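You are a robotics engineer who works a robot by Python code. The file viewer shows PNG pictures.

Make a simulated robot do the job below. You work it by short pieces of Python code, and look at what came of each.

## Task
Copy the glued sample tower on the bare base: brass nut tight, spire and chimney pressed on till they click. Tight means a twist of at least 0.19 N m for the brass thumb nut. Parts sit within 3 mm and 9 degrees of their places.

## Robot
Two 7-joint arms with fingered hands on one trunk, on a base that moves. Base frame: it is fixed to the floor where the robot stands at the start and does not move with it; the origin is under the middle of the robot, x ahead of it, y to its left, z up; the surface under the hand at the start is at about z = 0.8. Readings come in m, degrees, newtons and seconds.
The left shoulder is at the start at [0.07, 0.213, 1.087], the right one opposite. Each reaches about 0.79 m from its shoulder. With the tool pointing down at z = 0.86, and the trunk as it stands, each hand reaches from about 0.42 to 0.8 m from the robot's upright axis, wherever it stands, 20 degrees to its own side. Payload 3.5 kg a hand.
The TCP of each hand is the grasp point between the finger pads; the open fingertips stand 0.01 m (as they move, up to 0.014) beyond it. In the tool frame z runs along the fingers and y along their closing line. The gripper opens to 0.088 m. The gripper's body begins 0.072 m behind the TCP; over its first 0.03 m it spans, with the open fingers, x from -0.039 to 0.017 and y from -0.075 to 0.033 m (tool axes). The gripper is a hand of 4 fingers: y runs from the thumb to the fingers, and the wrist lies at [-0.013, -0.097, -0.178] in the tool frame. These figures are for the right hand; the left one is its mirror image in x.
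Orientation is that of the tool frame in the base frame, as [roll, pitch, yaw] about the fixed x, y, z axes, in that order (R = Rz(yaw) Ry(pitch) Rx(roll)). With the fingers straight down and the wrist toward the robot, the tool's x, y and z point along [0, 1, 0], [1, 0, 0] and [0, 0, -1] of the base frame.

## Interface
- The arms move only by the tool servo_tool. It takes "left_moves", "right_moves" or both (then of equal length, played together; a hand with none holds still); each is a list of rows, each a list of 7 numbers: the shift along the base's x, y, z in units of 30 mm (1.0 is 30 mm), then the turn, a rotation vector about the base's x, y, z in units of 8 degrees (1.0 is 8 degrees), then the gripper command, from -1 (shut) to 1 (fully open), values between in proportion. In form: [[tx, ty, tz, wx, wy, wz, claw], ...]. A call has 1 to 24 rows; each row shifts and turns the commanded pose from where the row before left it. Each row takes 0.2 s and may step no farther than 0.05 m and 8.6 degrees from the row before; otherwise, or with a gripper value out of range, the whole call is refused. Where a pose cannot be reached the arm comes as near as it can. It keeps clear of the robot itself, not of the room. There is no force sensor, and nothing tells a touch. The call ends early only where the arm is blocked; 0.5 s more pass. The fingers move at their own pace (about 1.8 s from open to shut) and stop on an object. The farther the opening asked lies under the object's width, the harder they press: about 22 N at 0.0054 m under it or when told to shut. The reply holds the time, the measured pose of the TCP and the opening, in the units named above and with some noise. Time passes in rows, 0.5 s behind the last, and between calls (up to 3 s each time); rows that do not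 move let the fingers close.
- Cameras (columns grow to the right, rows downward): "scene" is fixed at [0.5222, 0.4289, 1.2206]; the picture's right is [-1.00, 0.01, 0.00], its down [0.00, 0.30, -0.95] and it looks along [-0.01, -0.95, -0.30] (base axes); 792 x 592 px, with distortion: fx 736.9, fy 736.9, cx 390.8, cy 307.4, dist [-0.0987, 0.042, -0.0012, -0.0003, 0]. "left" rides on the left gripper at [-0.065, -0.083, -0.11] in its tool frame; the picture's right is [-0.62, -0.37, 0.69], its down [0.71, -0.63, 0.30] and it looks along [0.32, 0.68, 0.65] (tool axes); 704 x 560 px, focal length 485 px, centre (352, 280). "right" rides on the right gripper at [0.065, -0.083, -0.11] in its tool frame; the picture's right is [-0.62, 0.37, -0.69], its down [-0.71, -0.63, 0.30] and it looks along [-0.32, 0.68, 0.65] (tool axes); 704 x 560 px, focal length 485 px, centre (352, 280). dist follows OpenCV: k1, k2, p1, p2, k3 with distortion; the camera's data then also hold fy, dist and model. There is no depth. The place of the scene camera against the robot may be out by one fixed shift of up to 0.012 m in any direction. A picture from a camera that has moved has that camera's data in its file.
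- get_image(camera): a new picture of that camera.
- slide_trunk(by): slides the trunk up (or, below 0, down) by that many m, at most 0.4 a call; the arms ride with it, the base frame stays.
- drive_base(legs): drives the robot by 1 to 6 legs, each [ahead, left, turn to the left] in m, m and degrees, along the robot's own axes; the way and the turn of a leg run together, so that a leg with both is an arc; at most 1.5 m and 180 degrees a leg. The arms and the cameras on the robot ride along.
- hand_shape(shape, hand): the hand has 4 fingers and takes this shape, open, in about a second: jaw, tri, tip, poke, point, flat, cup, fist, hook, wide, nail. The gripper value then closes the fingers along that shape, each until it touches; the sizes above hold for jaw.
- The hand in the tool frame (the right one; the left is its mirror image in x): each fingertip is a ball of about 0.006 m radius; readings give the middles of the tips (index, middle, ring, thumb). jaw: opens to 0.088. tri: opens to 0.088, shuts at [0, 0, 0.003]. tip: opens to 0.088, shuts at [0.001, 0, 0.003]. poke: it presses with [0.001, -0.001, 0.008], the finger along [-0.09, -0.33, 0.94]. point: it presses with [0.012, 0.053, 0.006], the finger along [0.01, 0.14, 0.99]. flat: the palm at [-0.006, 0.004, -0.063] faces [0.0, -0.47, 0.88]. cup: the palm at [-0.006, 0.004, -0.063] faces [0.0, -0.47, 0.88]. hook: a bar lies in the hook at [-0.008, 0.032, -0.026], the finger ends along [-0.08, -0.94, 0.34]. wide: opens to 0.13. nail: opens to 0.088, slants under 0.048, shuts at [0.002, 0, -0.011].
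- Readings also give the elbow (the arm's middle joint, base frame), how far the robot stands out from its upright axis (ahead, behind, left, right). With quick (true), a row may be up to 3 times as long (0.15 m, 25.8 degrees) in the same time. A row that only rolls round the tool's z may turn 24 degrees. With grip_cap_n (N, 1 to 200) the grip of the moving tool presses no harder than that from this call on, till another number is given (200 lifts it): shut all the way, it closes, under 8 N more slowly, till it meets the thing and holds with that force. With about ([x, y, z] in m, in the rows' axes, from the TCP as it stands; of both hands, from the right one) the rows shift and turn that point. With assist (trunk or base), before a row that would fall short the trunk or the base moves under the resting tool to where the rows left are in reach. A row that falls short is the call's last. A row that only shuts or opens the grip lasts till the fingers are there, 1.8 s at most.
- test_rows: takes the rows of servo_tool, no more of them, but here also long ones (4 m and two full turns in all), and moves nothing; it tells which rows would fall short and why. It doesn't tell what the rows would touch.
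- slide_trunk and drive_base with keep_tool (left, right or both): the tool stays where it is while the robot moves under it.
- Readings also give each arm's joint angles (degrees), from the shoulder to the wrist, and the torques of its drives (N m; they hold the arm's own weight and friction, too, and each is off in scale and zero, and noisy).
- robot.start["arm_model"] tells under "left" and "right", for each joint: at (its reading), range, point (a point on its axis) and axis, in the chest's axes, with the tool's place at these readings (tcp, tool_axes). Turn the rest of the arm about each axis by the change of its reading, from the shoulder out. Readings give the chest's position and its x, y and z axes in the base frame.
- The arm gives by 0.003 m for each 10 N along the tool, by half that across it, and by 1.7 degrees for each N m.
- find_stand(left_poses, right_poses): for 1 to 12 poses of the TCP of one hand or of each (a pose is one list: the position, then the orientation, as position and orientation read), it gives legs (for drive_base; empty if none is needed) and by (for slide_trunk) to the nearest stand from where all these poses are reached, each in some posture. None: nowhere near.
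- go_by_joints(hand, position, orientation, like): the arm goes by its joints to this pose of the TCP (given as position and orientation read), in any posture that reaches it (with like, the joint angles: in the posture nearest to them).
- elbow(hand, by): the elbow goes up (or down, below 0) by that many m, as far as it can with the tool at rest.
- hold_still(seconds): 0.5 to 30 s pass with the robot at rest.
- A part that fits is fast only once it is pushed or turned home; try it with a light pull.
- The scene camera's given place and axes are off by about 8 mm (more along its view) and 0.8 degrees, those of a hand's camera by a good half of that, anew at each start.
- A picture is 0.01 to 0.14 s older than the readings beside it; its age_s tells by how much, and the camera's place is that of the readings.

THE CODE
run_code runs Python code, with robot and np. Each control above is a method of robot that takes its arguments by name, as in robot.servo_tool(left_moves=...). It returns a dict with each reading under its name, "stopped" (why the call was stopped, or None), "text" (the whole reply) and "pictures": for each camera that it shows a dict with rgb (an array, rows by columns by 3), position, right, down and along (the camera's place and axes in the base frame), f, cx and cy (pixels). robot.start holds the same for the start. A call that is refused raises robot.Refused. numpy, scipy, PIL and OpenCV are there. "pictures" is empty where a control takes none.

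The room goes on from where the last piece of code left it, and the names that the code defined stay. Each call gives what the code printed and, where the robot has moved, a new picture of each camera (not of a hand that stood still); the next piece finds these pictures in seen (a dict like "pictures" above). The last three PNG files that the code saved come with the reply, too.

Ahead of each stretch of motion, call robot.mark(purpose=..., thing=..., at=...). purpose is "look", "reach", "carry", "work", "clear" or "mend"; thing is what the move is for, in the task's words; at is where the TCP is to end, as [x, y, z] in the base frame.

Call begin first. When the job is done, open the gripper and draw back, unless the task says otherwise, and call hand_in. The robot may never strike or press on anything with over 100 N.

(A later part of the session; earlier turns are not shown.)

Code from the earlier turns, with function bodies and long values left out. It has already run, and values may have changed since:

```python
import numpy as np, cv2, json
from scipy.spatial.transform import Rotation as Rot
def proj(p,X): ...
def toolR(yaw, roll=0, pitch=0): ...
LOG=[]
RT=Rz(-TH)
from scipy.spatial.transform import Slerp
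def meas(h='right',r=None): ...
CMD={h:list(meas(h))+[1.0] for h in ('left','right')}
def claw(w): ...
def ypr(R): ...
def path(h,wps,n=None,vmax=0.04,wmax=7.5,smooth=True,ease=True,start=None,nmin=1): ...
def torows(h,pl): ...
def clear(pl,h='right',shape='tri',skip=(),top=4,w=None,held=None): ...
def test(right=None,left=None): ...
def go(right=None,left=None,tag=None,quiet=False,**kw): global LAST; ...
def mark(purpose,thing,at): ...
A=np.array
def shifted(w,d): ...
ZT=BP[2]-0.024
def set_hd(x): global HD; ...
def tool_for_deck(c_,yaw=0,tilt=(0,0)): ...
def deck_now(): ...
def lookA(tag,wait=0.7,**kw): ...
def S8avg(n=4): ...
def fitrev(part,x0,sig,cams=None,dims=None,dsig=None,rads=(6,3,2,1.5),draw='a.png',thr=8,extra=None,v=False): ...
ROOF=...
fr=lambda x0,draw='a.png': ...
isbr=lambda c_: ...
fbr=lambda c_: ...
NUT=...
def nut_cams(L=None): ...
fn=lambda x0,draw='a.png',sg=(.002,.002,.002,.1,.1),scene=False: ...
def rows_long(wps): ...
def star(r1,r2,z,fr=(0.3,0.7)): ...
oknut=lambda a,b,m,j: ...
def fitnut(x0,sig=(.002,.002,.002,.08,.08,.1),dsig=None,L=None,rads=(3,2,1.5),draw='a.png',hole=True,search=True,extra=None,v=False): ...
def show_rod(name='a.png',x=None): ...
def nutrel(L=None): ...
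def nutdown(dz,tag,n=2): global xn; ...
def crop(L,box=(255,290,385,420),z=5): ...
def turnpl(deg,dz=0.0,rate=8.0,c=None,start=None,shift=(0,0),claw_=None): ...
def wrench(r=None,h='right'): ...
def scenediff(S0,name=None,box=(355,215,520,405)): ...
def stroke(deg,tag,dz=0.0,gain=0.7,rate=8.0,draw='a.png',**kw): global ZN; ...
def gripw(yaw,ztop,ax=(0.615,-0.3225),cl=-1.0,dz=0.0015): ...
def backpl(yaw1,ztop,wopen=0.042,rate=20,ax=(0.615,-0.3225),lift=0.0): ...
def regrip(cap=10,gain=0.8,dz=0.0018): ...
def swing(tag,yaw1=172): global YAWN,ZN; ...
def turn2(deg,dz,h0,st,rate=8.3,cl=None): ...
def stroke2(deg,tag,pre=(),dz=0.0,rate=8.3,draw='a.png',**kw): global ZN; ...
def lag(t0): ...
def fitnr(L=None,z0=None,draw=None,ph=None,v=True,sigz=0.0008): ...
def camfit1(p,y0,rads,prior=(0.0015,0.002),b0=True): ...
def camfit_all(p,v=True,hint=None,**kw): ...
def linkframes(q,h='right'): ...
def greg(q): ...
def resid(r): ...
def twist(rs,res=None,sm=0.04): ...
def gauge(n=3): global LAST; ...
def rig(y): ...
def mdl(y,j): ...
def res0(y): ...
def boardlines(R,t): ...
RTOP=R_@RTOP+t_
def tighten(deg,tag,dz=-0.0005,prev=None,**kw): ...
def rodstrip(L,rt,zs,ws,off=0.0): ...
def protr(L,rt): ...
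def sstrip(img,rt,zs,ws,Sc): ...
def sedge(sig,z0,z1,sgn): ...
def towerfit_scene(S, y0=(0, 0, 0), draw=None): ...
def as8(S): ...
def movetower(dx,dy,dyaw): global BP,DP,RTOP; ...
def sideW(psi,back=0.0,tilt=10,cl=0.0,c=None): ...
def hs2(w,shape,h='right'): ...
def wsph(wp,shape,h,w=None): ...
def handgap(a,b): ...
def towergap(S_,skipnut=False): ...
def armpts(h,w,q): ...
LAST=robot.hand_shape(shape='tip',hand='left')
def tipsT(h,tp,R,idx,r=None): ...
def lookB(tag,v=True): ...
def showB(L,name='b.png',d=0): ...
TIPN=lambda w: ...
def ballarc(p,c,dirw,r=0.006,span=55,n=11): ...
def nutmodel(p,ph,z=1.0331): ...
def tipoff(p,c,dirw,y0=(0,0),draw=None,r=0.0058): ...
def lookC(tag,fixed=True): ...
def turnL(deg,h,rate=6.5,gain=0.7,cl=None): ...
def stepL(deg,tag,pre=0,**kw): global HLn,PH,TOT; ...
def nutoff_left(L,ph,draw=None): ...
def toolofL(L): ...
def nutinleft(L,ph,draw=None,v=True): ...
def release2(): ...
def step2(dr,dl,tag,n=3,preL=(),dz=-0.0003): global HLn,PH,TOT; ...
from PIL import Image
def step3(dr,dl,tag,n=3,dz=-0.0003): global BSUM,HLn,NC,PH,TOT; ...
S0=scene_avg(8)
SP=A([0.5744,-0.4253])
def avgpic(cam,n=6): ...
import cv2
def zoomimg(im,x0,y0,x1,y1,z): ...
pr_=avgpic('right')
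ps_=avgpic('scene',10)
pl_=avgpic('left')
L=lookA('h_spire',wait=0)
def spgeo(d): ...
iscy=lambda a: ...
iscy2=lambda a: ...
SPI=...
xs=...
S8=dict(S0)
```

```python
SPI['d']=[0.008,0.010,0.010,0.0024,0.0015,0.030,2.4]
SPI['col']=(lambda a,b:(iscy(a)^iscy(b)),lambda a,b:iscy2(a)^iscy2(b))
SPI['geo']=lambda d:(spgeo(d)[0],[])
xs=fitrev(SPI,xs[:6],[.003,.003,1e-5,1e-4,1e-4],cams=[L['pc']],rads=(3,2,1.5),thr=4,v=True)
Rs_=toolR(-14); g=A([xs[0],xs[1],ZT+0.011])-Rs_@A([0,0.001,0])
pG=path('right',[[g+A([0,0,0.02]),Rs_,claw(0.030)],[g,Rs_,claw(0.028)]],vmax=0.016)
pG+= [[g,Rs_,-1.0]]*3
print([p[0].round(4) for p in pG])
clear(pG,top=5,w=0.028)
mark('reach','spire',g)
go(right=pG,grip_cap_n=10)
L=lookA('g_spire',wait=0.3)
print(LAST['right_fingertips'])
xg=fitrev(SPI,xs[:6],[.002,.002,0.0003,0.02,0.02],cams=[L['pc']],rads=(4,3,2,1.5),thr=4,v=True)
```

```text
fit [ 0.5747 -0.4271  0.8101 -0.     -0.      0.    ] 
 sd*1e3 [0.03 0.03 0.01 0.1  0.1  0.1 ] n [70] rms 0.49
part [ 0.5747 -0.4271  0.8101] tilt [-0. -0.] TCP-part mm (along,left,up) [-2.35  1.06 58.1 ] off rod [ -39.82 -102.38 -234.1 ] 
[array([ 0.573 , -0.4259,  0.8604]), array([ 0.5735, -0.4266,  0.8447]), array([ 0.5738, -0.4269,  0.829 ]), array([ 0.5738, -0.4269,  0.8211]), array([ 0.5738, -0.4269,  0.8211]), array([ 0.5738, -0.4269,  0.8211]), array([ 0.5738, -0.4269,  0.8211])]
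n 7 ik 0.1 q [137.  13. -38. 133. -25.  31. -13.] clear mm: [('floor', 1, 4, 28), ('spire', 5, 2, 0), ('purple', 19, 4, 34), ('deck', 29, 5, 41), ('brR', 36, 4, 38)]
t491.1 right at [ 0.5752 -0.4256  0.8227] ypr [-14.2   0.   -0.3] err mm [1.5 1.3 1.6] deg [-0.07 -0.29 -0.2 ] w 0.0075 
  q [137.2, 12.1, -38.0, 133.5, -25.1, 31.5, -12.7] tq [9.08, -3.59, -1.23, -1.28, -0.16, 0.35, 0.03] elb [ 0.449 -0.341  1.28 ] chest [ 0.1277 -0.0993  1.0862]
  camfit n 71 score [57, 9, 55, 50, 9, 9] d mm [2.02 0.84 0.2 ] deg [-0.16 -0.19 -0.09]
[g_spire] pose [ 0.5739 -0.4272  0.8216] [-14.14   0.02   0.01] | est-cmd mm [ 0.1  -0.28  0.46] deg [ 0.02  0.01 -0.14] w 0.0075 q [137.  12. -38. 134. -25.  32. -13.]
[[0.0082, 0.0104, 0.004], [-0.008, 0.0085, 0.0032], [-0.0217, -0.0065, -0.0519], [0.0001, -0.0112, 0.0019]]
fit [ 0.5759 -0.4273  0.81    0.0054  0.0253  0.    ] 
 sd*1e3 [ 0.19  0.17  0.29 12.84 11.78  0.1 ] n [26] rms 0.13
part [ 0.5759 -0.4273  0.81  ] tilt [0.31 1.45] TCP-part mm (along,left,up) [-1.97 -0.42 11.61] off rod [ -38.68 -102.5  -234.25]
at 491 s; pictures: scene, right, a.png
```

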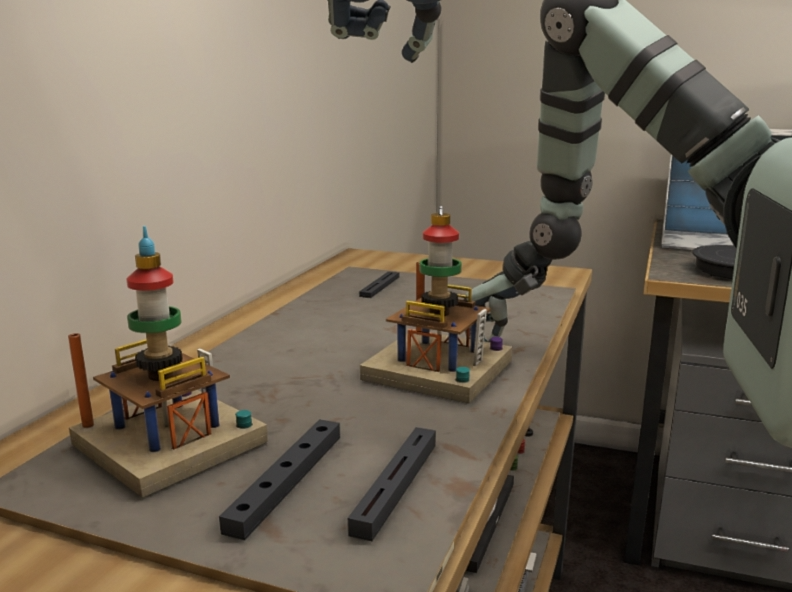

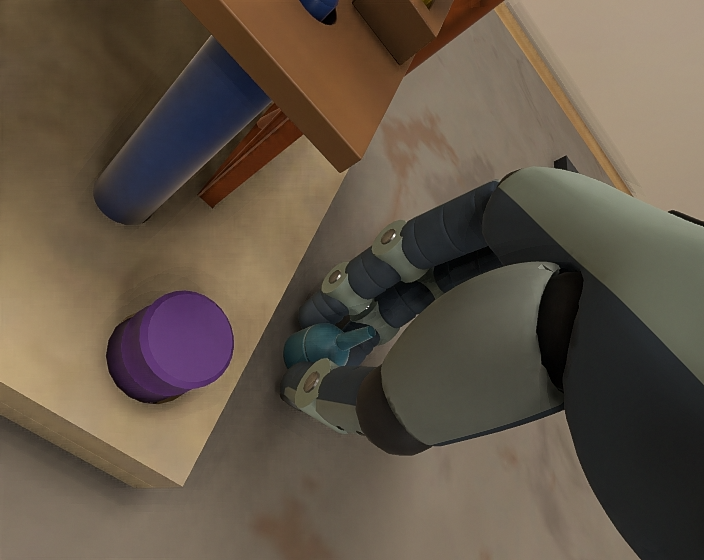

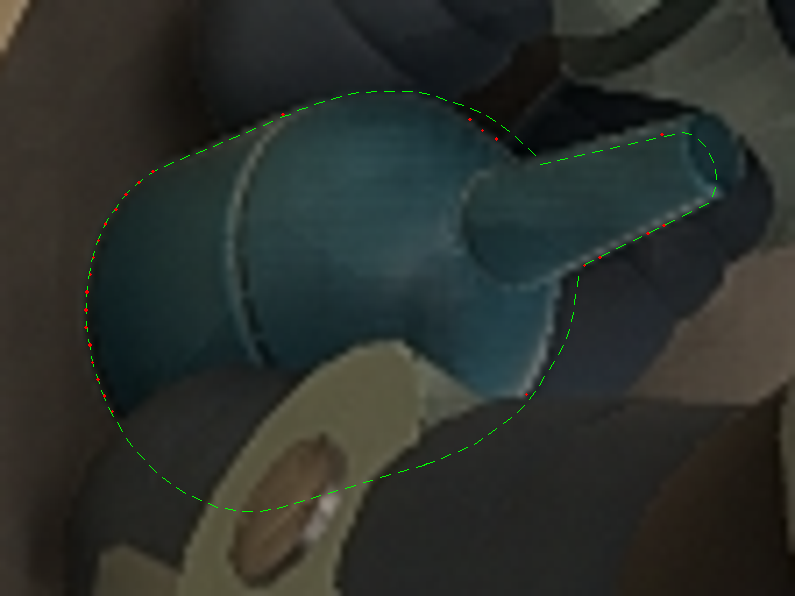

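```python
def spgeo2(d):
    r,h1,hd,r2,r3,H,bul=d
    t=np.linspace(0,1,7)[1:]
    dome=[(r2+(r-r2)*(1-s**bul),h1+hd*s) for s in t]
    return ([[(r-0.0003,0),(r,0.0003),(r,h1)]+dome,[(r2,h1+hd),(r3,H)]],[(r2,h1+hd,-80,80,10),(r3,H,-80,80,8)])
SPI['geo']=spgeo2; SPI['col']=(lambda a,b:(iscy(a)|iscy(b)),lambda a,b:iscy2(a)^iscy2(b))
Lh=[l for l in LOG if l['tag']=='h_spire'][-1]
xc=fitrev(SPI,xs[:6],[.003,.003,1e-5,1e-4,1e-4],cams=[Lh['pc']],dims=[0.008,0.010,0.009,0.0025,0.0016,0.031,2.0],dsig=[.0002,1e-5,.002,.001,.001,.002,.5],rads=(2,2,1.5),thr=4,v=True,draw='a.png')
SPI['d']=list(xc[6:])
pg_=avgpic('right',4); L['pc']['rgb']=pg_['rgb']
xg=fitrev(SPI,xg[:6],[.002,.002,0.0003,0.03,0.03],cams=[L['pc']],rads=(3,2,1.5),thr=3,v=True,draw='b.png')
set_hd(xg); print(HD[0]*1000)
for yw in (-14,-30,-45):
    R_=toolR(yw); top=A([RTOP[0],RTOP[1],RTOP[2]+0.006+0.0115])-R_@A([0,0.0015,0])
    pC=path('right',[[CMD['right'][0]+A([0,-0.003,0.04]),None,None],[A([0.582,-0.425,0.97]),toolR(-14),None],[A([0.60,-0.375,1.068]),toolR((yw-14)/2),None],[top+A([0,0,0.005]),R_,None],[top,R_,None]],vmax=0.035)
    print(yw); clear(pC,top=5,w=0.008,skip=('spire',),held=A([[0,0.001,0.004,0.008]]))
    test(right=pC+[[top-A([0,0,0.022]),R_,-1.0]])
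```

```text
fit [ 0.5748 -0.4271  0.8101 -0.     -0.      0.      0.008   0.01    0.0082  0.0025  0.0016  0.0301  2.4171] 
 sd*1e3 [  0.04   0.05   0.01   0.1    0.1    0.1    0.04   0.01   0.19   0.08   0.04   0.11 136.48] n [88] rms 0.18
part [ 0.5748 -0.4271  0.8101] tilt [-0. -0.] TCP-part mm (along,left,up) [-0.87 -0.26 11.46] off rod [ -39.78 -102.38 -234.1 ] [   7.97   10.      8.21    2.45    1.62   30.07 2417.1 ]
fit [ 0.5755 -0.427   0.8101  0.0531 -0.0062  0.    ] 
 sd*1e3 [0.12 0.12 0.2  2.98 3.04 0.1 ] n [86] rms 0.39
part [ 0.5755 -0.427   0.8101] tilt [ 3.04 -0.35] TCP-part mm (along,left,up) [-1.52 -0.61 11.49] off rod [ -39.07 -102.2  -234.13] 
[ 0.6067  1.526  11.4941]
-14
n 11 ik 9.5 q [168. -21. -37. 122. -29. -19.  15.] clear mm: [('rod', 5, 11, 57), ('floor', 5, 1, 57), ('purple', 23, 1, 34), ('roofU', 28, 11, 57), ('deck', 30, 1, 37)]
right hand would fall short: row 10, 11 (row 10: the arm would meet the robot's body; short by 0.027 m and 0.0 degrees; another posture of the arm reaches the last pose; with assist the robot looks for a place from which the rows are in reach)
right fingertips at the last pose, as now bent (base frame): [[0.47, -0.52, 1.036], [0.459, -0.532, 1.037], [0.44, -0.535, 1.091], [0.448, -0.515, 1.038]]
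-30
n 11 ik 18.3 q [168. -21. -29. 119. -15. -26.  31.] clear mm: [('rod', 5, 11, 57), ('floor', 5, 1, 57), ('purple', 23, 1, 34), ('roofU', 28, 11, 57), ('deck', 30, 1, 37)]
right hand would fall short: row 9, 10, 11 (row 9: the arm would meet the robot's body; short by 0.018 m and 2.0 degrees; another posture of the arm reaches the last pose; with assist the robot looks for a place from which the rows are in reach)
right fingertips at the last pose, as now bent (base frame): [[0.469, -0.524, 1.036], [0.456, -0.532, 1.037], [0.437, -0.53, 1.091], [0.45, -0.512, 1.038]]
-45
n 11 ik 18.1 q [168. -21. -20. 116.   1. -33.  43.] clear mm: [('rod', 5, 11, 57), ('floor', 5, 1, 57), ('purple', 23, 1, 34), ('roofU', 28, 11, 57), ('deck', 31, 1, 37)]
right hand would fall short: row 8, 9, 10, 11 (row 8: the arm would meet the robot's body; short by 0.02 m and 3.0 degrees; another posture of the arm reaches the last pose; with assist the robot looks for a place from which the rows are in reach)
right fingertips at the last pose, as now bent (base frame): [[0.469, -0.527, 1.036], [0.453, -0.531, 1.037], [0.436, -0.524, 1.091], [0.453, -0.511, 1.038]]
at 491 s; pictures: scene, a.png, b.png
```

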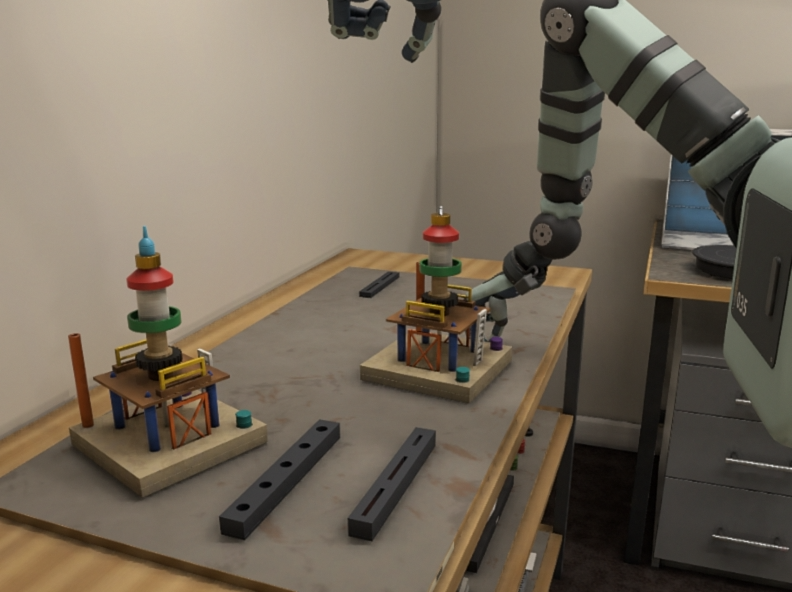

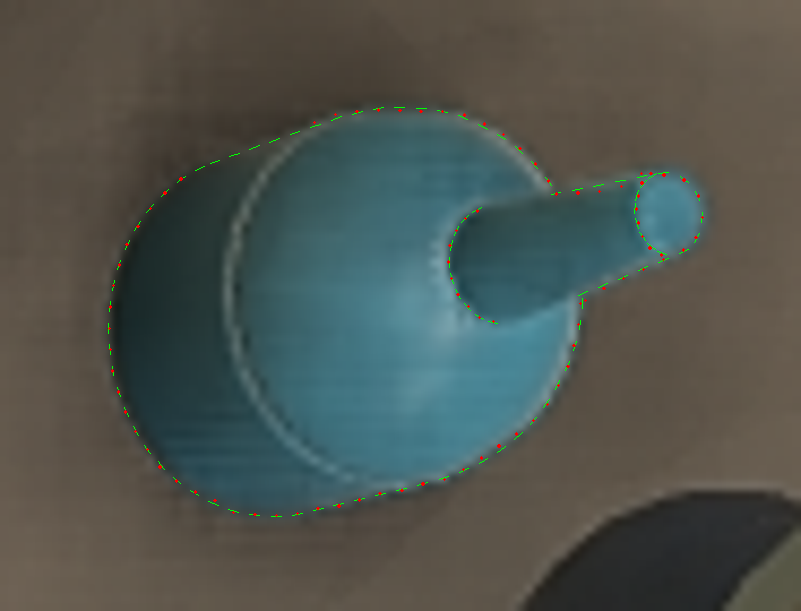

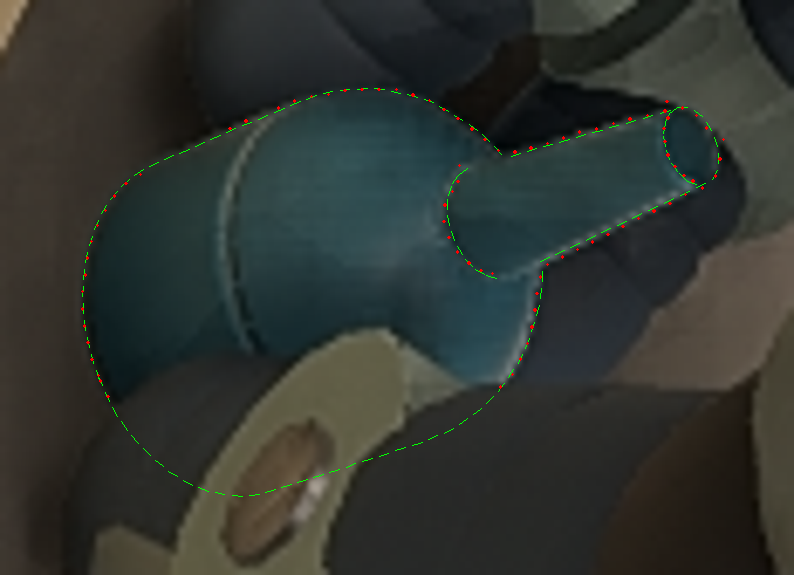

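```python
HELD=A([[0,0.001,0.004,0.008]])
def carry(yws,mid=(0.582,-0.435,0.98),mid2=(0.603,-0.38,1.068),vmax=0.035):
    R_=toolR(yws[-1]); top=A([RTOP[0],RTOP[1],RTOP[2]+0.006+0.0115])-R_@A([0,0.0015,0])
    return path('right',[[CMD['right'][0]+A([0,-0.003,0.045]),None,None],[A(mid),toolR(yws[0]),None],[A(mid2),toolR(yws[1]),None],[top+A([0,0,0.005]),R_,None],[top,R_,None]],vmax=vmax),top,R_
def tst(pl):
    r=robot.test_rows(right_moves=torows('right',pl)); return r['text'].split('\n')[0][:170]
for yws in [(-32,-68,-90),(-25,-60,-75),(0,15,20),(10,30,40),(-14,0,0)]:
    pC,top,R_=carry(yws); print(yws,len(pC),tst(pC+[[top-A([0,0,0.022]),R_,-1.0]]))
for yws in [(-14,-14,-14),(-25,-45,-60),(0,15,20)]:
    pC,top,R_=carry(yws,mid=(0.60,-0.47,0.98),mid2=(0.62,-0.42,1.066)); print('wide',yws,len(pC),tst(pC+[[top-A([0,0,0.022]),R_,-1.0]]))
for Lg in LOG:
    r=Lg['r']
    if 'right_position' not in r: continue
    p,R=meas('right',r)
    if p[2]>1.05 and np.hypot(p[0]-0.615,p[1]+0.322)<0.02 and Lg['tag'][0] in 'hia': print(Lg['tag'],p.round(3),ypr(R),r['right_joint angles'],(RT@r['right_elbow']).round(3),(RT@r['chest position']).round(3))
```

```text
(-32, -68, -90) 14 every row is in reach
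(-25, -60, -75) 13 every row is in reach
(0, 15, 20) 11 every row is in reach
(10, 30, 40) 11 every row is in reach
(-14, 0, 0) 11 every row is in reach
wide (-14, -14, -14) 12 right hand would fall short: row 11 (row 11: the arm would meet the robot's body; short by 0.022 m and 0.0 degrees; another posture of the arm reaches the last pose; with
wide (-25, -45, -60) 12 right hand would fall short: row 11 (row 11: the arm would meet the robot's body; short by 0.021 m and 3.0 degrees; another posture of the arm reaches the last pose; with
wide (0, 15, 20) 12 every row is in reach
i_deck [ 0.619 -0.324  1.058] [ 3.6 27.2 -0.9] [144.3, 41.4, 62.0, 120.4, 51.8, -1.4, 8.7] [ 0.401 -0.663  1.269] [ 0.121 -0.313  1.085]
i_spool [ 0.617 -0.325  1.07 ] [-2.9 29.  -1.5] [158.1, 79.7, 59.6, 119.9, 72.6, -10.2, -21.7] [ 0.316 -0.574  1.153] [ 0.126 -0.1    1.087]
i_lant [ 0.616 -0.324  1.073] [-7.7 30.2  1. ] [156.9, 78.9, 61.1, 120.5, 74.0, -9.4, -16.4] [ 0.32  -0.572  1.16 ] [ 0.128 -0.1    1.09 ]
i_nut [ 0.616 -0.323  1.055] [150.1   0.9   1.2] [147.9, 22.9, 1.2, 76.5, -8.6, -101.1, -137.2] [ 0.413 -0.381  1.303] [ 0.127 -0.1    1.087]
at 491 s; pictures: scene
```

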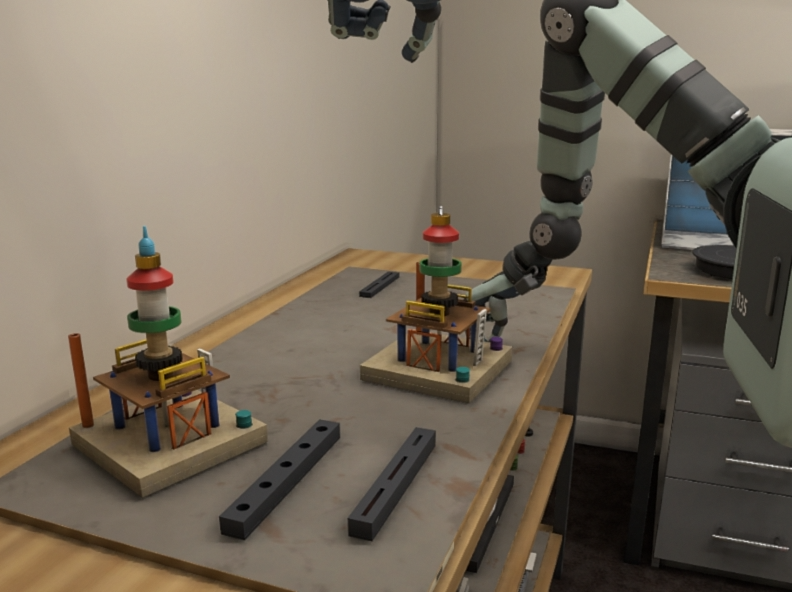

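```python
wt=tool_for_deck([RTOP[0],RTOP[1],RTOP[2]+0.005],39); print(wt[0],ypr(wt[1]))
Rm=Slerp([0,1],Rot.from_matrix([CMD['right'][1],wt[1]]))
pC=path('right',[[CMD['right'][0]+A([0,-0.003,0.045]),None,None],[A([0.585,-0.425,0.98]),Rm(0.4).as_matrix(),None],[A([0.603,-0.375,1.068]),Rm(0.85).as_matrix(),None],[wt[0]+A([0,0,0.006]),wt[1],None],wt],vmax=0.033)
pC=pC[:-1]+[[wt[0]+A([0,0,0.003]),wt[1],-1.0],wt]
for p in pC: print(p[0].round(4),ypr(p[1]))
clear(pC,top=6,w=0.008,skip=('spire',),held=HELD)
t_=tst(pC+[shifted(wt,[0,0,-0.024]),shifted(wt,[0,0,0.0]),shifted(wt,[0,0,0.02]),shifted(wt,[0,-0.04,0.03])]); print(t_)
if t_.startswith('every'):
    mark('carry','spire',wt[0])
    go(right=pC)
    L=lookA('a_spire')
    fitS=lambda x0,draw='a.png',sig=(.002,.002,.002,0.05,0.05):fitrev(SPI,x0,sig,rads=(4,3,2,1.5),thr=4,v=True,draw=draw)
    x=fitS(deck_now())
    show_rod('b.png')
```

```text
[ 0.6129 -0.3263  1.0606] [24.87  0.42 -3.02]
[ 0.5739 -0.4282  0.8374] [-14.14   0.02   0.01]
[ 0.5749 -0.4292  0.8691] [-13.79   0.03  -0.01]
[ 0.5772 -0.4286  0.9007] [-9.44  0.17 -0.33]
[ 0.5803 -0.4272  0.9323] [-5.1   0.29 -0.66]
[ 0.5836 -0.4245  0.9635] [-0.75  0.39 -0.99]
[ 0.588  -0.4161  0.9929] [ 4.12  0.46 -1.37]
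[ 0.5933 -0.402   1.0205] [ 9.55  0.51 -1.81]
[ 0.5989 -0.386   1.0467] [14.97  0.51 -2.24]
[ 0.6047 -0.3643  1.0628] [19.97  0.48 -2.64]
[ 0.6108 -0.3368  1.066 ] [23.71  0.44 -2.93]
[ 0.6129 -0.3263  1.0636] [24.87  0.42 -3.02]
[ 0.6129 -0.3263  1.0606] [24.87  0.42 -3.02]
n 12 ik 0.1 q [167.  -6. -45. 120. -49. -19. -24.] clear mm: [('rod', 4, 12, 57), ('floor', 5, 1, 57), ('purple', 23, 1, 34), ('roofU', 27, 12, 57), ('deck', 30, 1, 37), ('railR', 37, 1, 40)]
every row is in reach
t494.1 right at [ 0.6125 -0.3237  1.0624] ypr [24.9  0.4 -3.2] err mm [-0.4  2.6  1.8] deg [ 0.06 -0.17  0.02] w 0.0066 
  q [159.9, -13.0, -55.0, 119.1, -62.8, -15.7, -20.3] tq [8.67, -1.24, -2.21, -4.17, -0.34, 0.34, 0.04] elb [ 0.335 -0.238  1.356] chest [ 0.1264 -0.1004  1.0868]
  camfit n 106 score [93, 94, 96, 95, 92, 79] d mm [ 1.31  1.41 -0.55] deg [-0.05 -0.06 -0.01]
[a_spire] pose [ 0.6123 -0.3257  1.061 ] [25.07  0.36 -3.05] | est-cmd mm [-0.64  0.61  0.33] deg [-0.04 -0.05  0.2 ] w 0.0066 q [160. -13. -55. 119. -63. -16. -20.]
fit [ 0.6131 -0.3237  1.05    0.0092 -0.0107  0.6842] 
 sd*1e3 [0.1  0.03 0.09 3.3  1.79 0.1 ] n [96, 37] rms 0.46
part [ 0.6131 -0.3237  1.05  ] tilt [ 0.53 -0.61] TCP-part mm (along,left,up) [-1.58 -1.47 10.98] off rod [-1.48  1.09  5.75]
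at 494 s; pictures: scene, right, a.png, b.png
```

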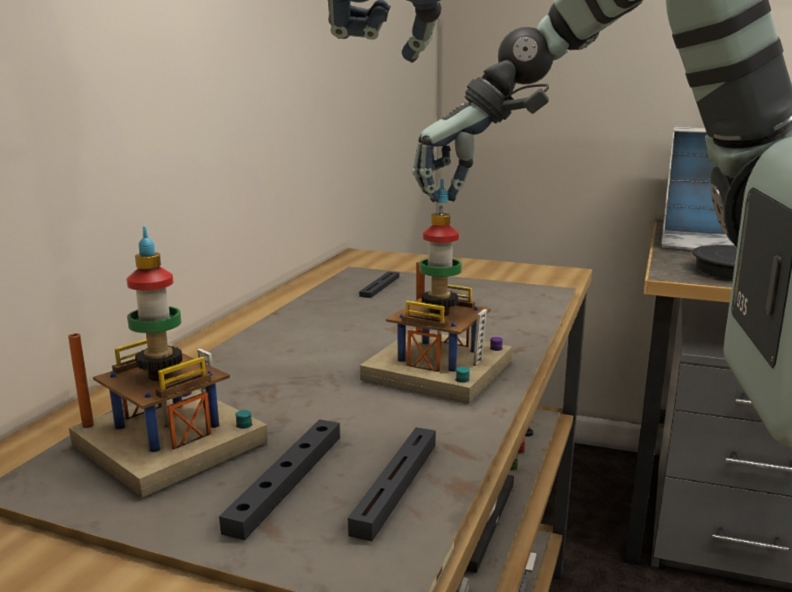

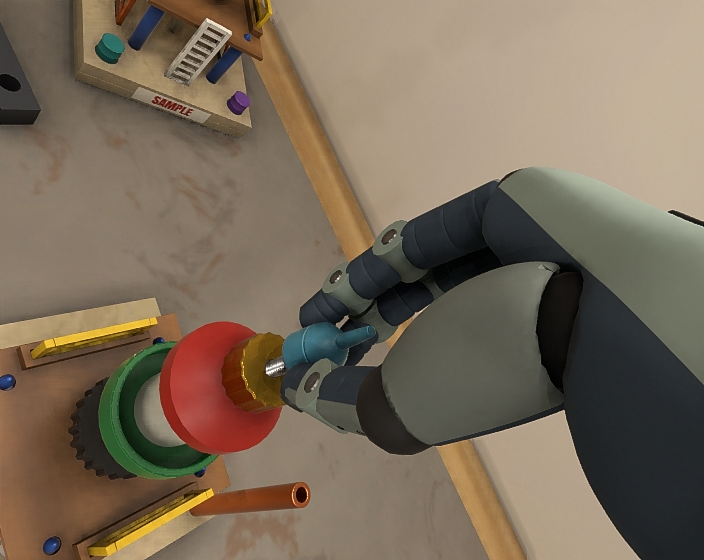

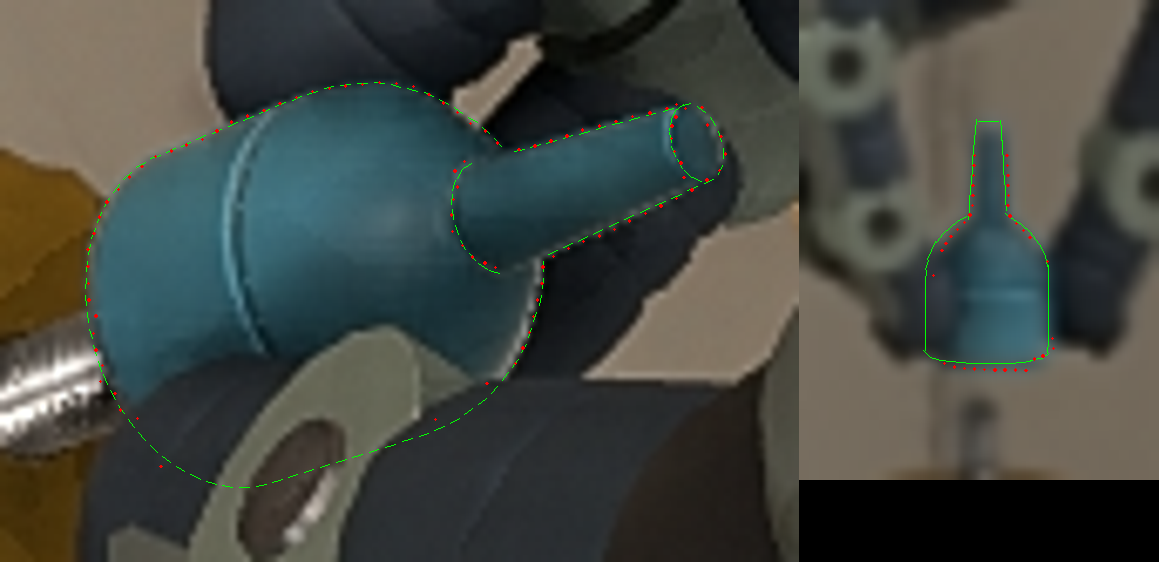

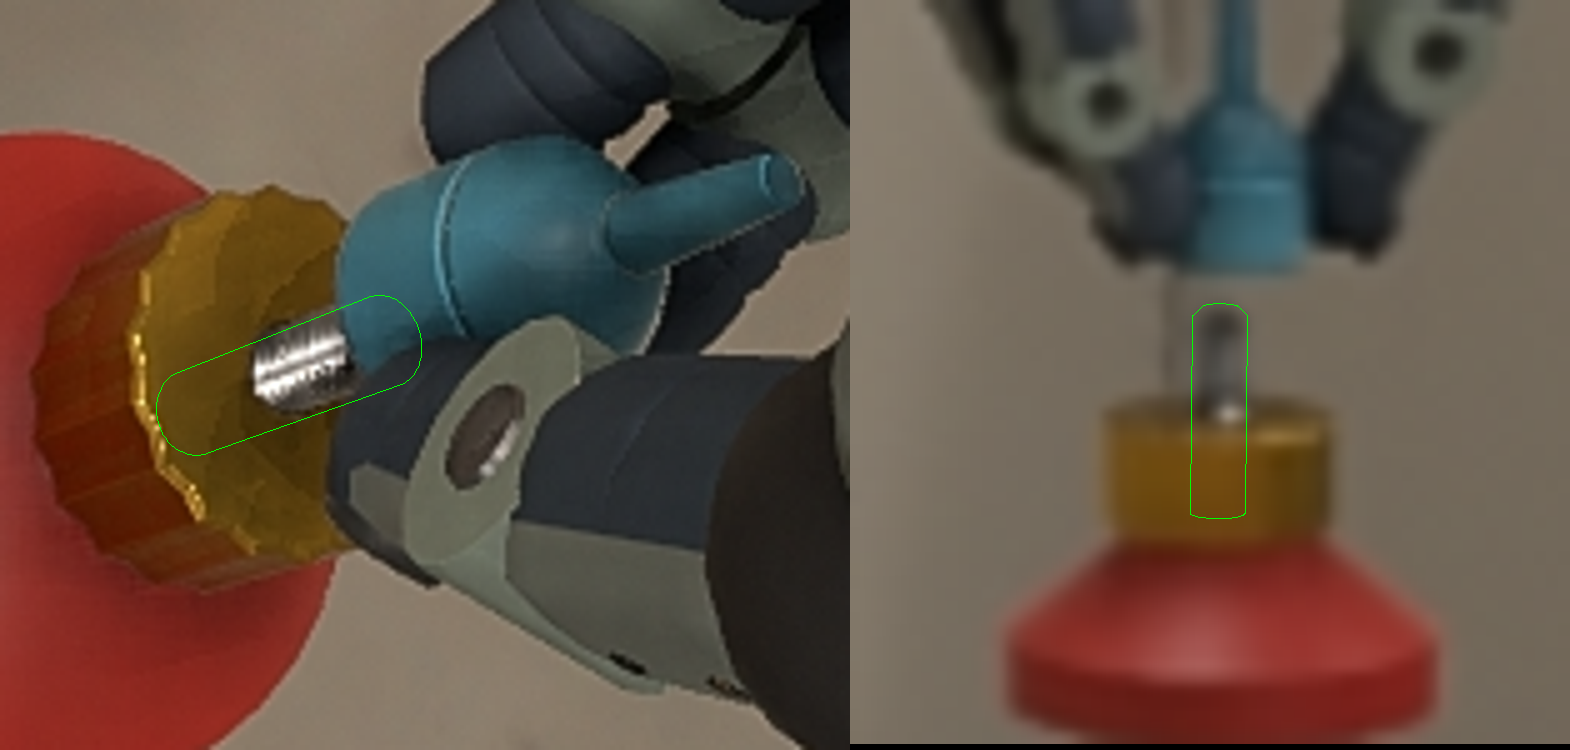

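```python
pa=avgpic('right',4); L['pc']['rgb']=pa['rgb']; S8=S8avg(10)
xn=fitrev(NUT,[RTOP[0],RTOP[1],1.0332,0,0,0],[.001,.001,.0005,1e-4,1e-4],cams=[L['pc'],S8],rads=(3,2,1.5),thr=5,v=True,draw='a.png')
xn1=fitrev(NUT,[RTOP[0],RTOP[1],1.0332,0,0,0],[.001,.001,.0001,1e-4,1e-4],cams=[L['pc']],rads=(3,2,1.5),thr=5,v=False,draw=None)
xn2=fitrev(NUT,[RTOP[0],RTOP[1],1.0332,0,0,0],[.001,.0001,.001,1e-4,1e-4],cams=[S8],rads=(3,2,1.5),thr=5,v=False,draw=None)
x=fitrev(SPI,x[:6],[.002,.002,.002,0.05,0.05],cams=[L['pc'],S8],rads=(2,1.5),thr=4,v=True,draw='b.png')
x2=fitrev(SPI,x[:6],[.002,.0001,.002,0.05,0.001],cams=[S8],rads=(2,1.5),thr=4,v=False,draw=None)
x1=fitrev(SPI,np.r_[x[:2],x2[2],x[3:6]],[.002,.002,.0001,0.05,0.05],cams=[L['pc']],rads=(2,1.5),thr=4,v=True,draw=None)
fitnr(sigz=0.0002)
print(L['pc']['position'])
```

```text
fit [ 0.6148 -0.3242  1.0331 -0.      0.      0.    ] 
 sd*1e3 [0.1  0.04 0.12 0.1  0.1  0.1 ] n [38, 36] rms 0.68
part [ 0.6148 -0.3242  1.0331] tilt [-0.  0.] TCP-part mm (along,left,up) [-2.9  -0.22 27.9 ] off rod [  0.24   0.52 -11.17] 
part [ 0.6148 -0.3243  1.0332] tilt [-0.  0.] TCP-part mm (along,left,up) [-2.91 -0.16 27.75] off rod [  0.28   0.46 -11.02] 
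part [ 0.6144 -0.3248  1.0326] tilt [ 0. -0.] TCP-part mm (along,left,up) [-2.28  0.07 28.39] off rod [ -0.19  -0.   -11.66] 
fit [ 0.613  -0.3237  1.05    0.0125 -0.0098  0.6842] 
 sd*1e3 [0.1  0.03 0.1  3.2  1.76 0.1 ] n [93, 38] rms 0.45
part [ 0.613  -0.3237  1.05  ] tilt [ 0.71 -0.56] TCP-part mm (along,left,up) [-1.55 -1.47 10.98] off rod [-1.51  1.07  5.74] 
part [ 0.6124 -0.3237  1.0493] tilt [ 1.37 -0.56] TCP-part mm (along,left,up) [-0.99 -1.73 11.67] off rod [-2.12  1.07  5.05] 
fit [ 0.6139 -0.3237  1.0493 -0.0044 -0.0106  0.6842] 
 sd*1e3 [0.1  0.03 0.09 3.27 1.83 0.1 ] n [92] rms 0.33
part [ 0.6139 -0.3237  1.0493] tilt [-0.25 -0.61] TCP-part mm (along,left,up) [-2.28 -1.1  11.62] off rod [-0.69  1.06  5.11] 
a_spire yaw 25.07 axis off mm [0.33 0.45] nut z 1.03322 phase 5.1 rel hand 0.0 n 8 e 0.08 nut in tool mm [-0.05  1.46 27.85]
[ 0.5086 -0.3104  1.1645]
at 494 s; pictures: a.png, b.png
```

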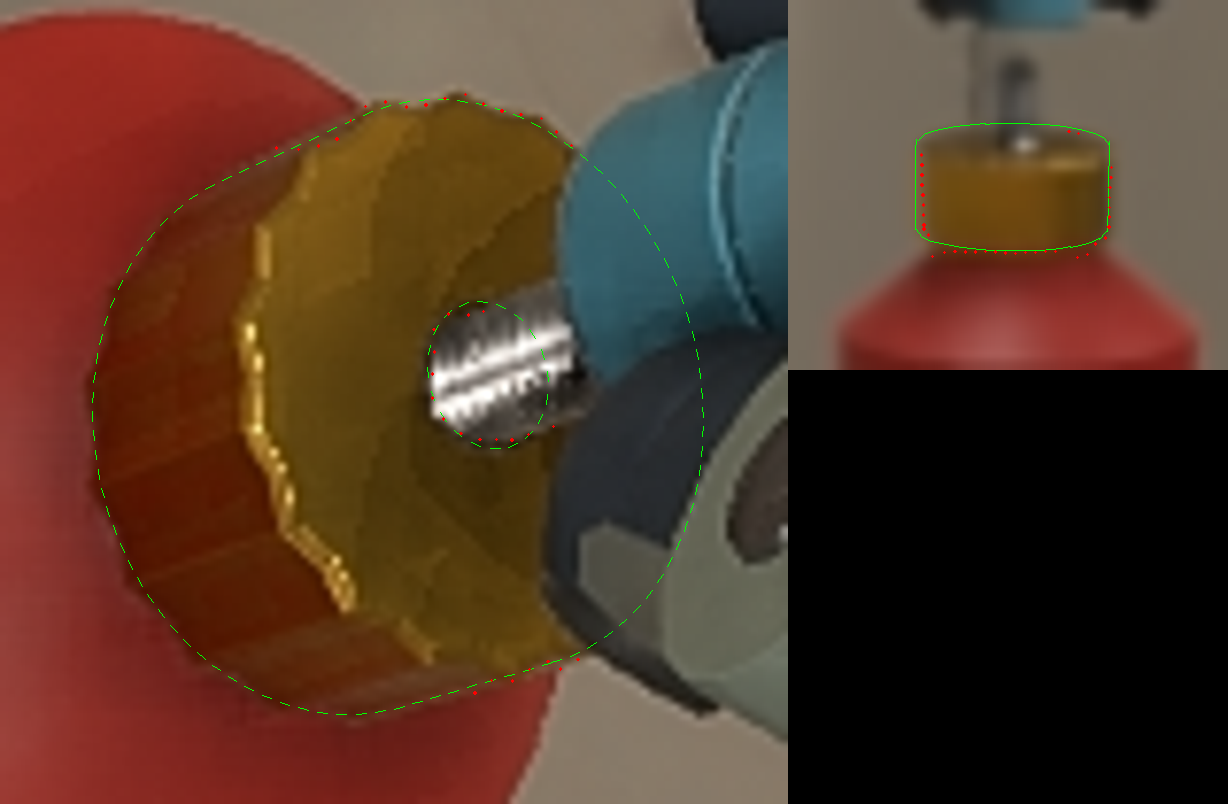

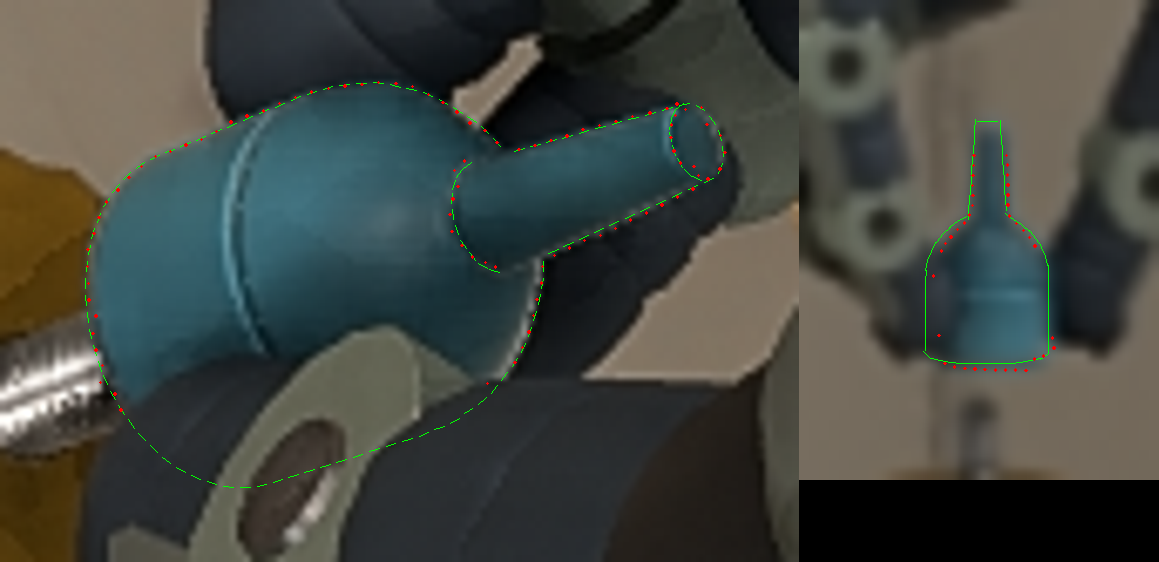

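```python
RTOP=A([0.6148,-0.3243,1.0442])
x=np.r_[0.6132,-0.3237,1.0498,np.radians(0.5),np.radians(-0.6),x[5]]
set_hd(x); w=tool_for_deck([RTOP[0]-0.0001,RTOP[1],RTOP[2]+0.0012],np.degrees(x[5]))
print((w[0]-CMD['right'][0])*1000,ypr(w[1]))
go(right=path('right',[w],n=2,ease=False),quiet=True)
def seeS(tag,draw='b.png'):
    L=lookA(tag); pa=avgpic('right',3); L['pc']['rgb']=pa['rgb']; S8=S8avg(8)
    Sb=dict(S8); Sb['position']=S8['position']+A([0.0005,0,0.00055])   # scene bias against the hand camera at the tower top
    x=fitrev(SPI,deck_now(),[.002,.002,.002,0.05,0.05],cams=[L['pc'],Sb],rads=(4,3,2,1.5),thr=4,v=False,draw=draw)
    x2=fitrev(SPI,x[:6],[.002,.0001,.002,0.05,0.001],cams=[Sb],rads=(2,1.5),thr=4,v=False,draw=None)
    xn=fitrev(NUT,[RTOP[0],RTOP[1],1.0332,0,0,0],[.001,.001,.0001,1e-4,1e-4],cams=[L['pc']],rads=(3,2,1.5),thr=5,v=False,draw=None)
    print('spire-nut mm',((x[:3]-xn[:3])*1000).round(2),'scene only',((x2[:3]-xn[:3])*1000).round(2),'F',twist([LAST])[0][:3].round(1))
    return L,x,xn,S8
L,x,xn,S8=seeS('b_spire'); show_rod('a.png')
```

```text
[ 1.4026 -0.4832 -4.3885] [25.07 -0.39 -3.25]
  camfit n 108 score [96, 97, 96, 96, 96, 95] d mm [1.53 1.01 0.42] deg [-0.02 -0.04 -0.07]
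[b_spire] pose [ 0.6144 -0.3262  1.056 ] [25.04 -0.1  -2.98] | est-cmd mm [ 0.71 -0.01 -0.61] deg [ 0.14  0.37 -0.03] w 0.0066 q [159. -13. -55. 119. -62. -15. -21.]
part [ 0.6152 -0.324   1.0449] tilt [ 0.51 -1.13] TCP-part mm (along,left,up) [-1.68 -1.6  11.04] off rod [0.42 0.3  0.72] 
part [ 0.6152 -0.324   1.0453] tilt [ 1.29 -1.13] TCP-part mm (along,left,up) [-1.63 -1.62 10.69] off rod [0.36 0.3  1.07] 
part [ 0.6145 -0.3242  1.0333] tilt [-0. -0.] TCP-part mm (along,left,up) [-0.96 -1.7  22.71] off rod [ -0.28   0.08 -10.95] 
spire-nut mm [ 0.7   0.22 11.67] scene only [ 0.64  0.21 12.02] F [-0.1  0.4  0.4]
at 495 s; pictures: scene, right, b.png, a.png
```

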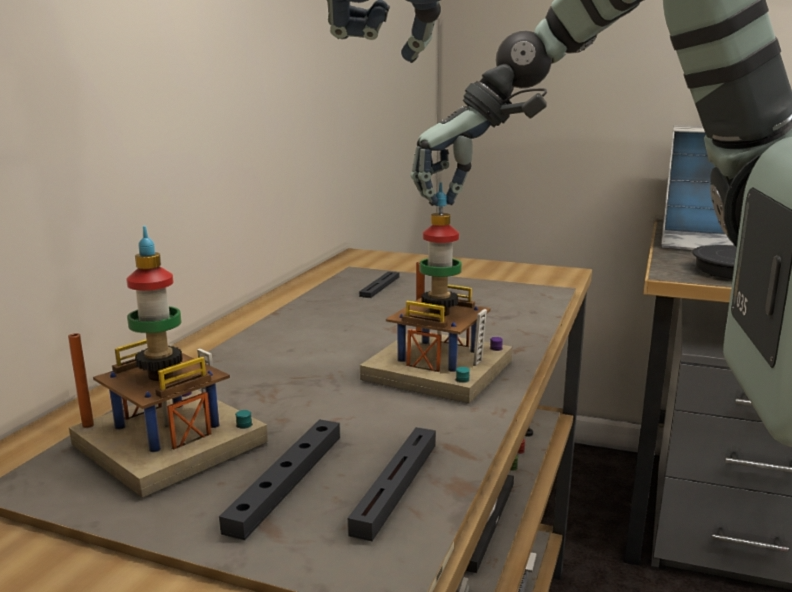

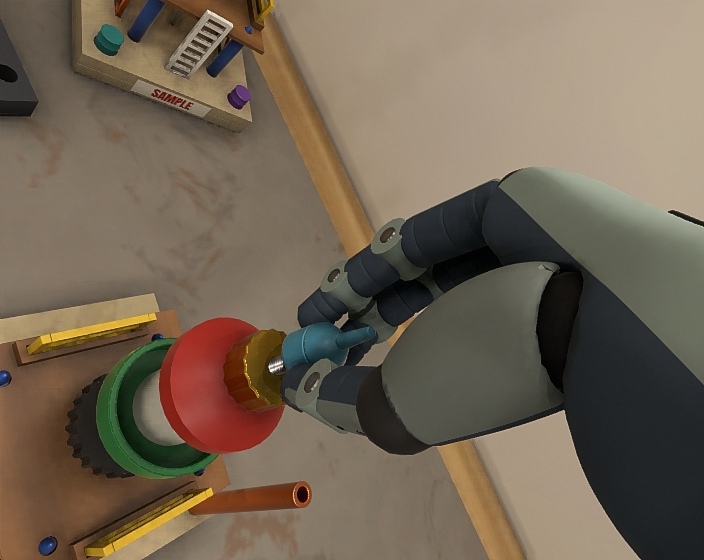

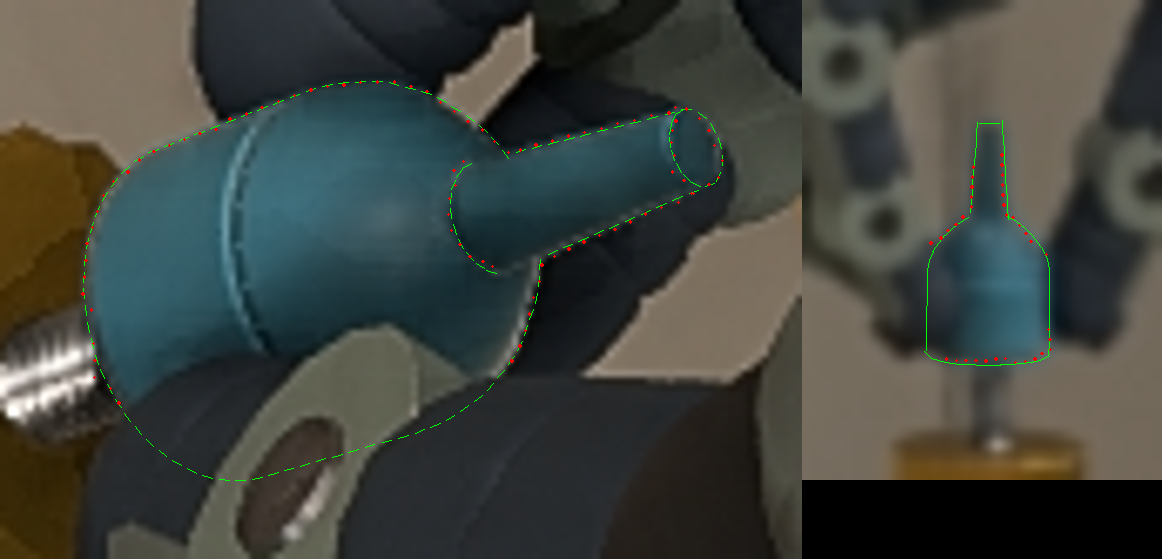

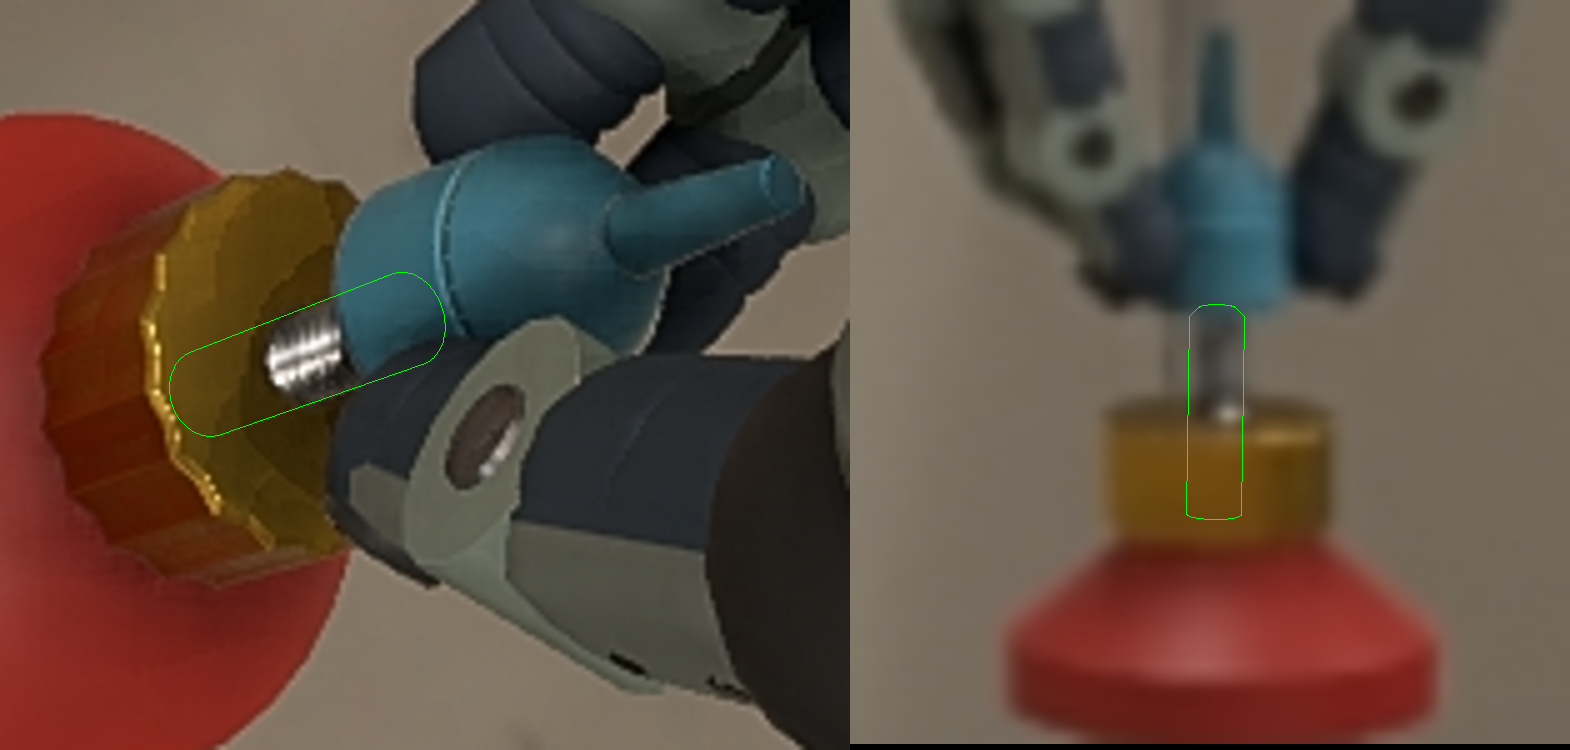

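```python
x[2]=1.0451; set_hd(x)
w0=tool_for_deck([x[0]-0.0003,x[1]-0.0001,x[2]-0.0012],np.degrees(x[5]),tilt=x[3:5]*0.5)
pl=[w0,shifted(w0,[0,0,-0.002]),shifted(w0,[0,0,-0.004]),shifted(w0,[0,0,-0.0055])]
mark('carry','spire',pl[-1][0])
go(right=pl,quiet=True)
x_before=x.copy(); HD0=(HD[0].copy(),HD[1].copy())
L,x,xn,S8=seeS('i_spire'); show_rod('a.png')
print('pred',deck_now().round(4))
```

```text
camfit n 104 score [91, 91, 91, 92, 91, 92] d mm [ 1.27  0.36 -0.63] deg [ 0.07 -0.06 -0.1 ]
[i_spire] pose [ 0.6139 -0.3266  1.0503] [25.11 -0.93 -3.18] | est-cmd mm [-0.1  -0.41  1.04] deg [-0.1  -0.28  0.07] w 0.007 q [159. -14. -55. 121. -62. -13. -22.]
part [ 0.6146 -0.3245  1.0399] tilt [ 0.92 -0.08] TCP-part mm (along,left,up) [-1.5  -1.55 10.46] off rod [-0.18 -0.22 -4.34] 
part [ 0.6144 -0.3245  1.04  ] tilt [ 1.83 -0.09] TCP-part mm (along,left,up) [-1.3  -1.65 10.31] off rod [-0.4  -0.23 -4.19] 
part [ 0.6144 -0.3243  1.0332] tilt [-0. -0.] TCP-part mm (along,left,up) [-1.36 -1.89 17.07] off rod [ -0.44   0.02 -10.95] 
spire-nut mm [ 0.27 -0.24  6.61] scene only [ 0.05 -0.24  6.76] F [0.2 0.5 3.2]
pred [ 0.6149 -0.3245  1.0394 -0.0005 -0.0082  0.6849]
at 496 s; pictures: scene, right, b.png, a.png
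```

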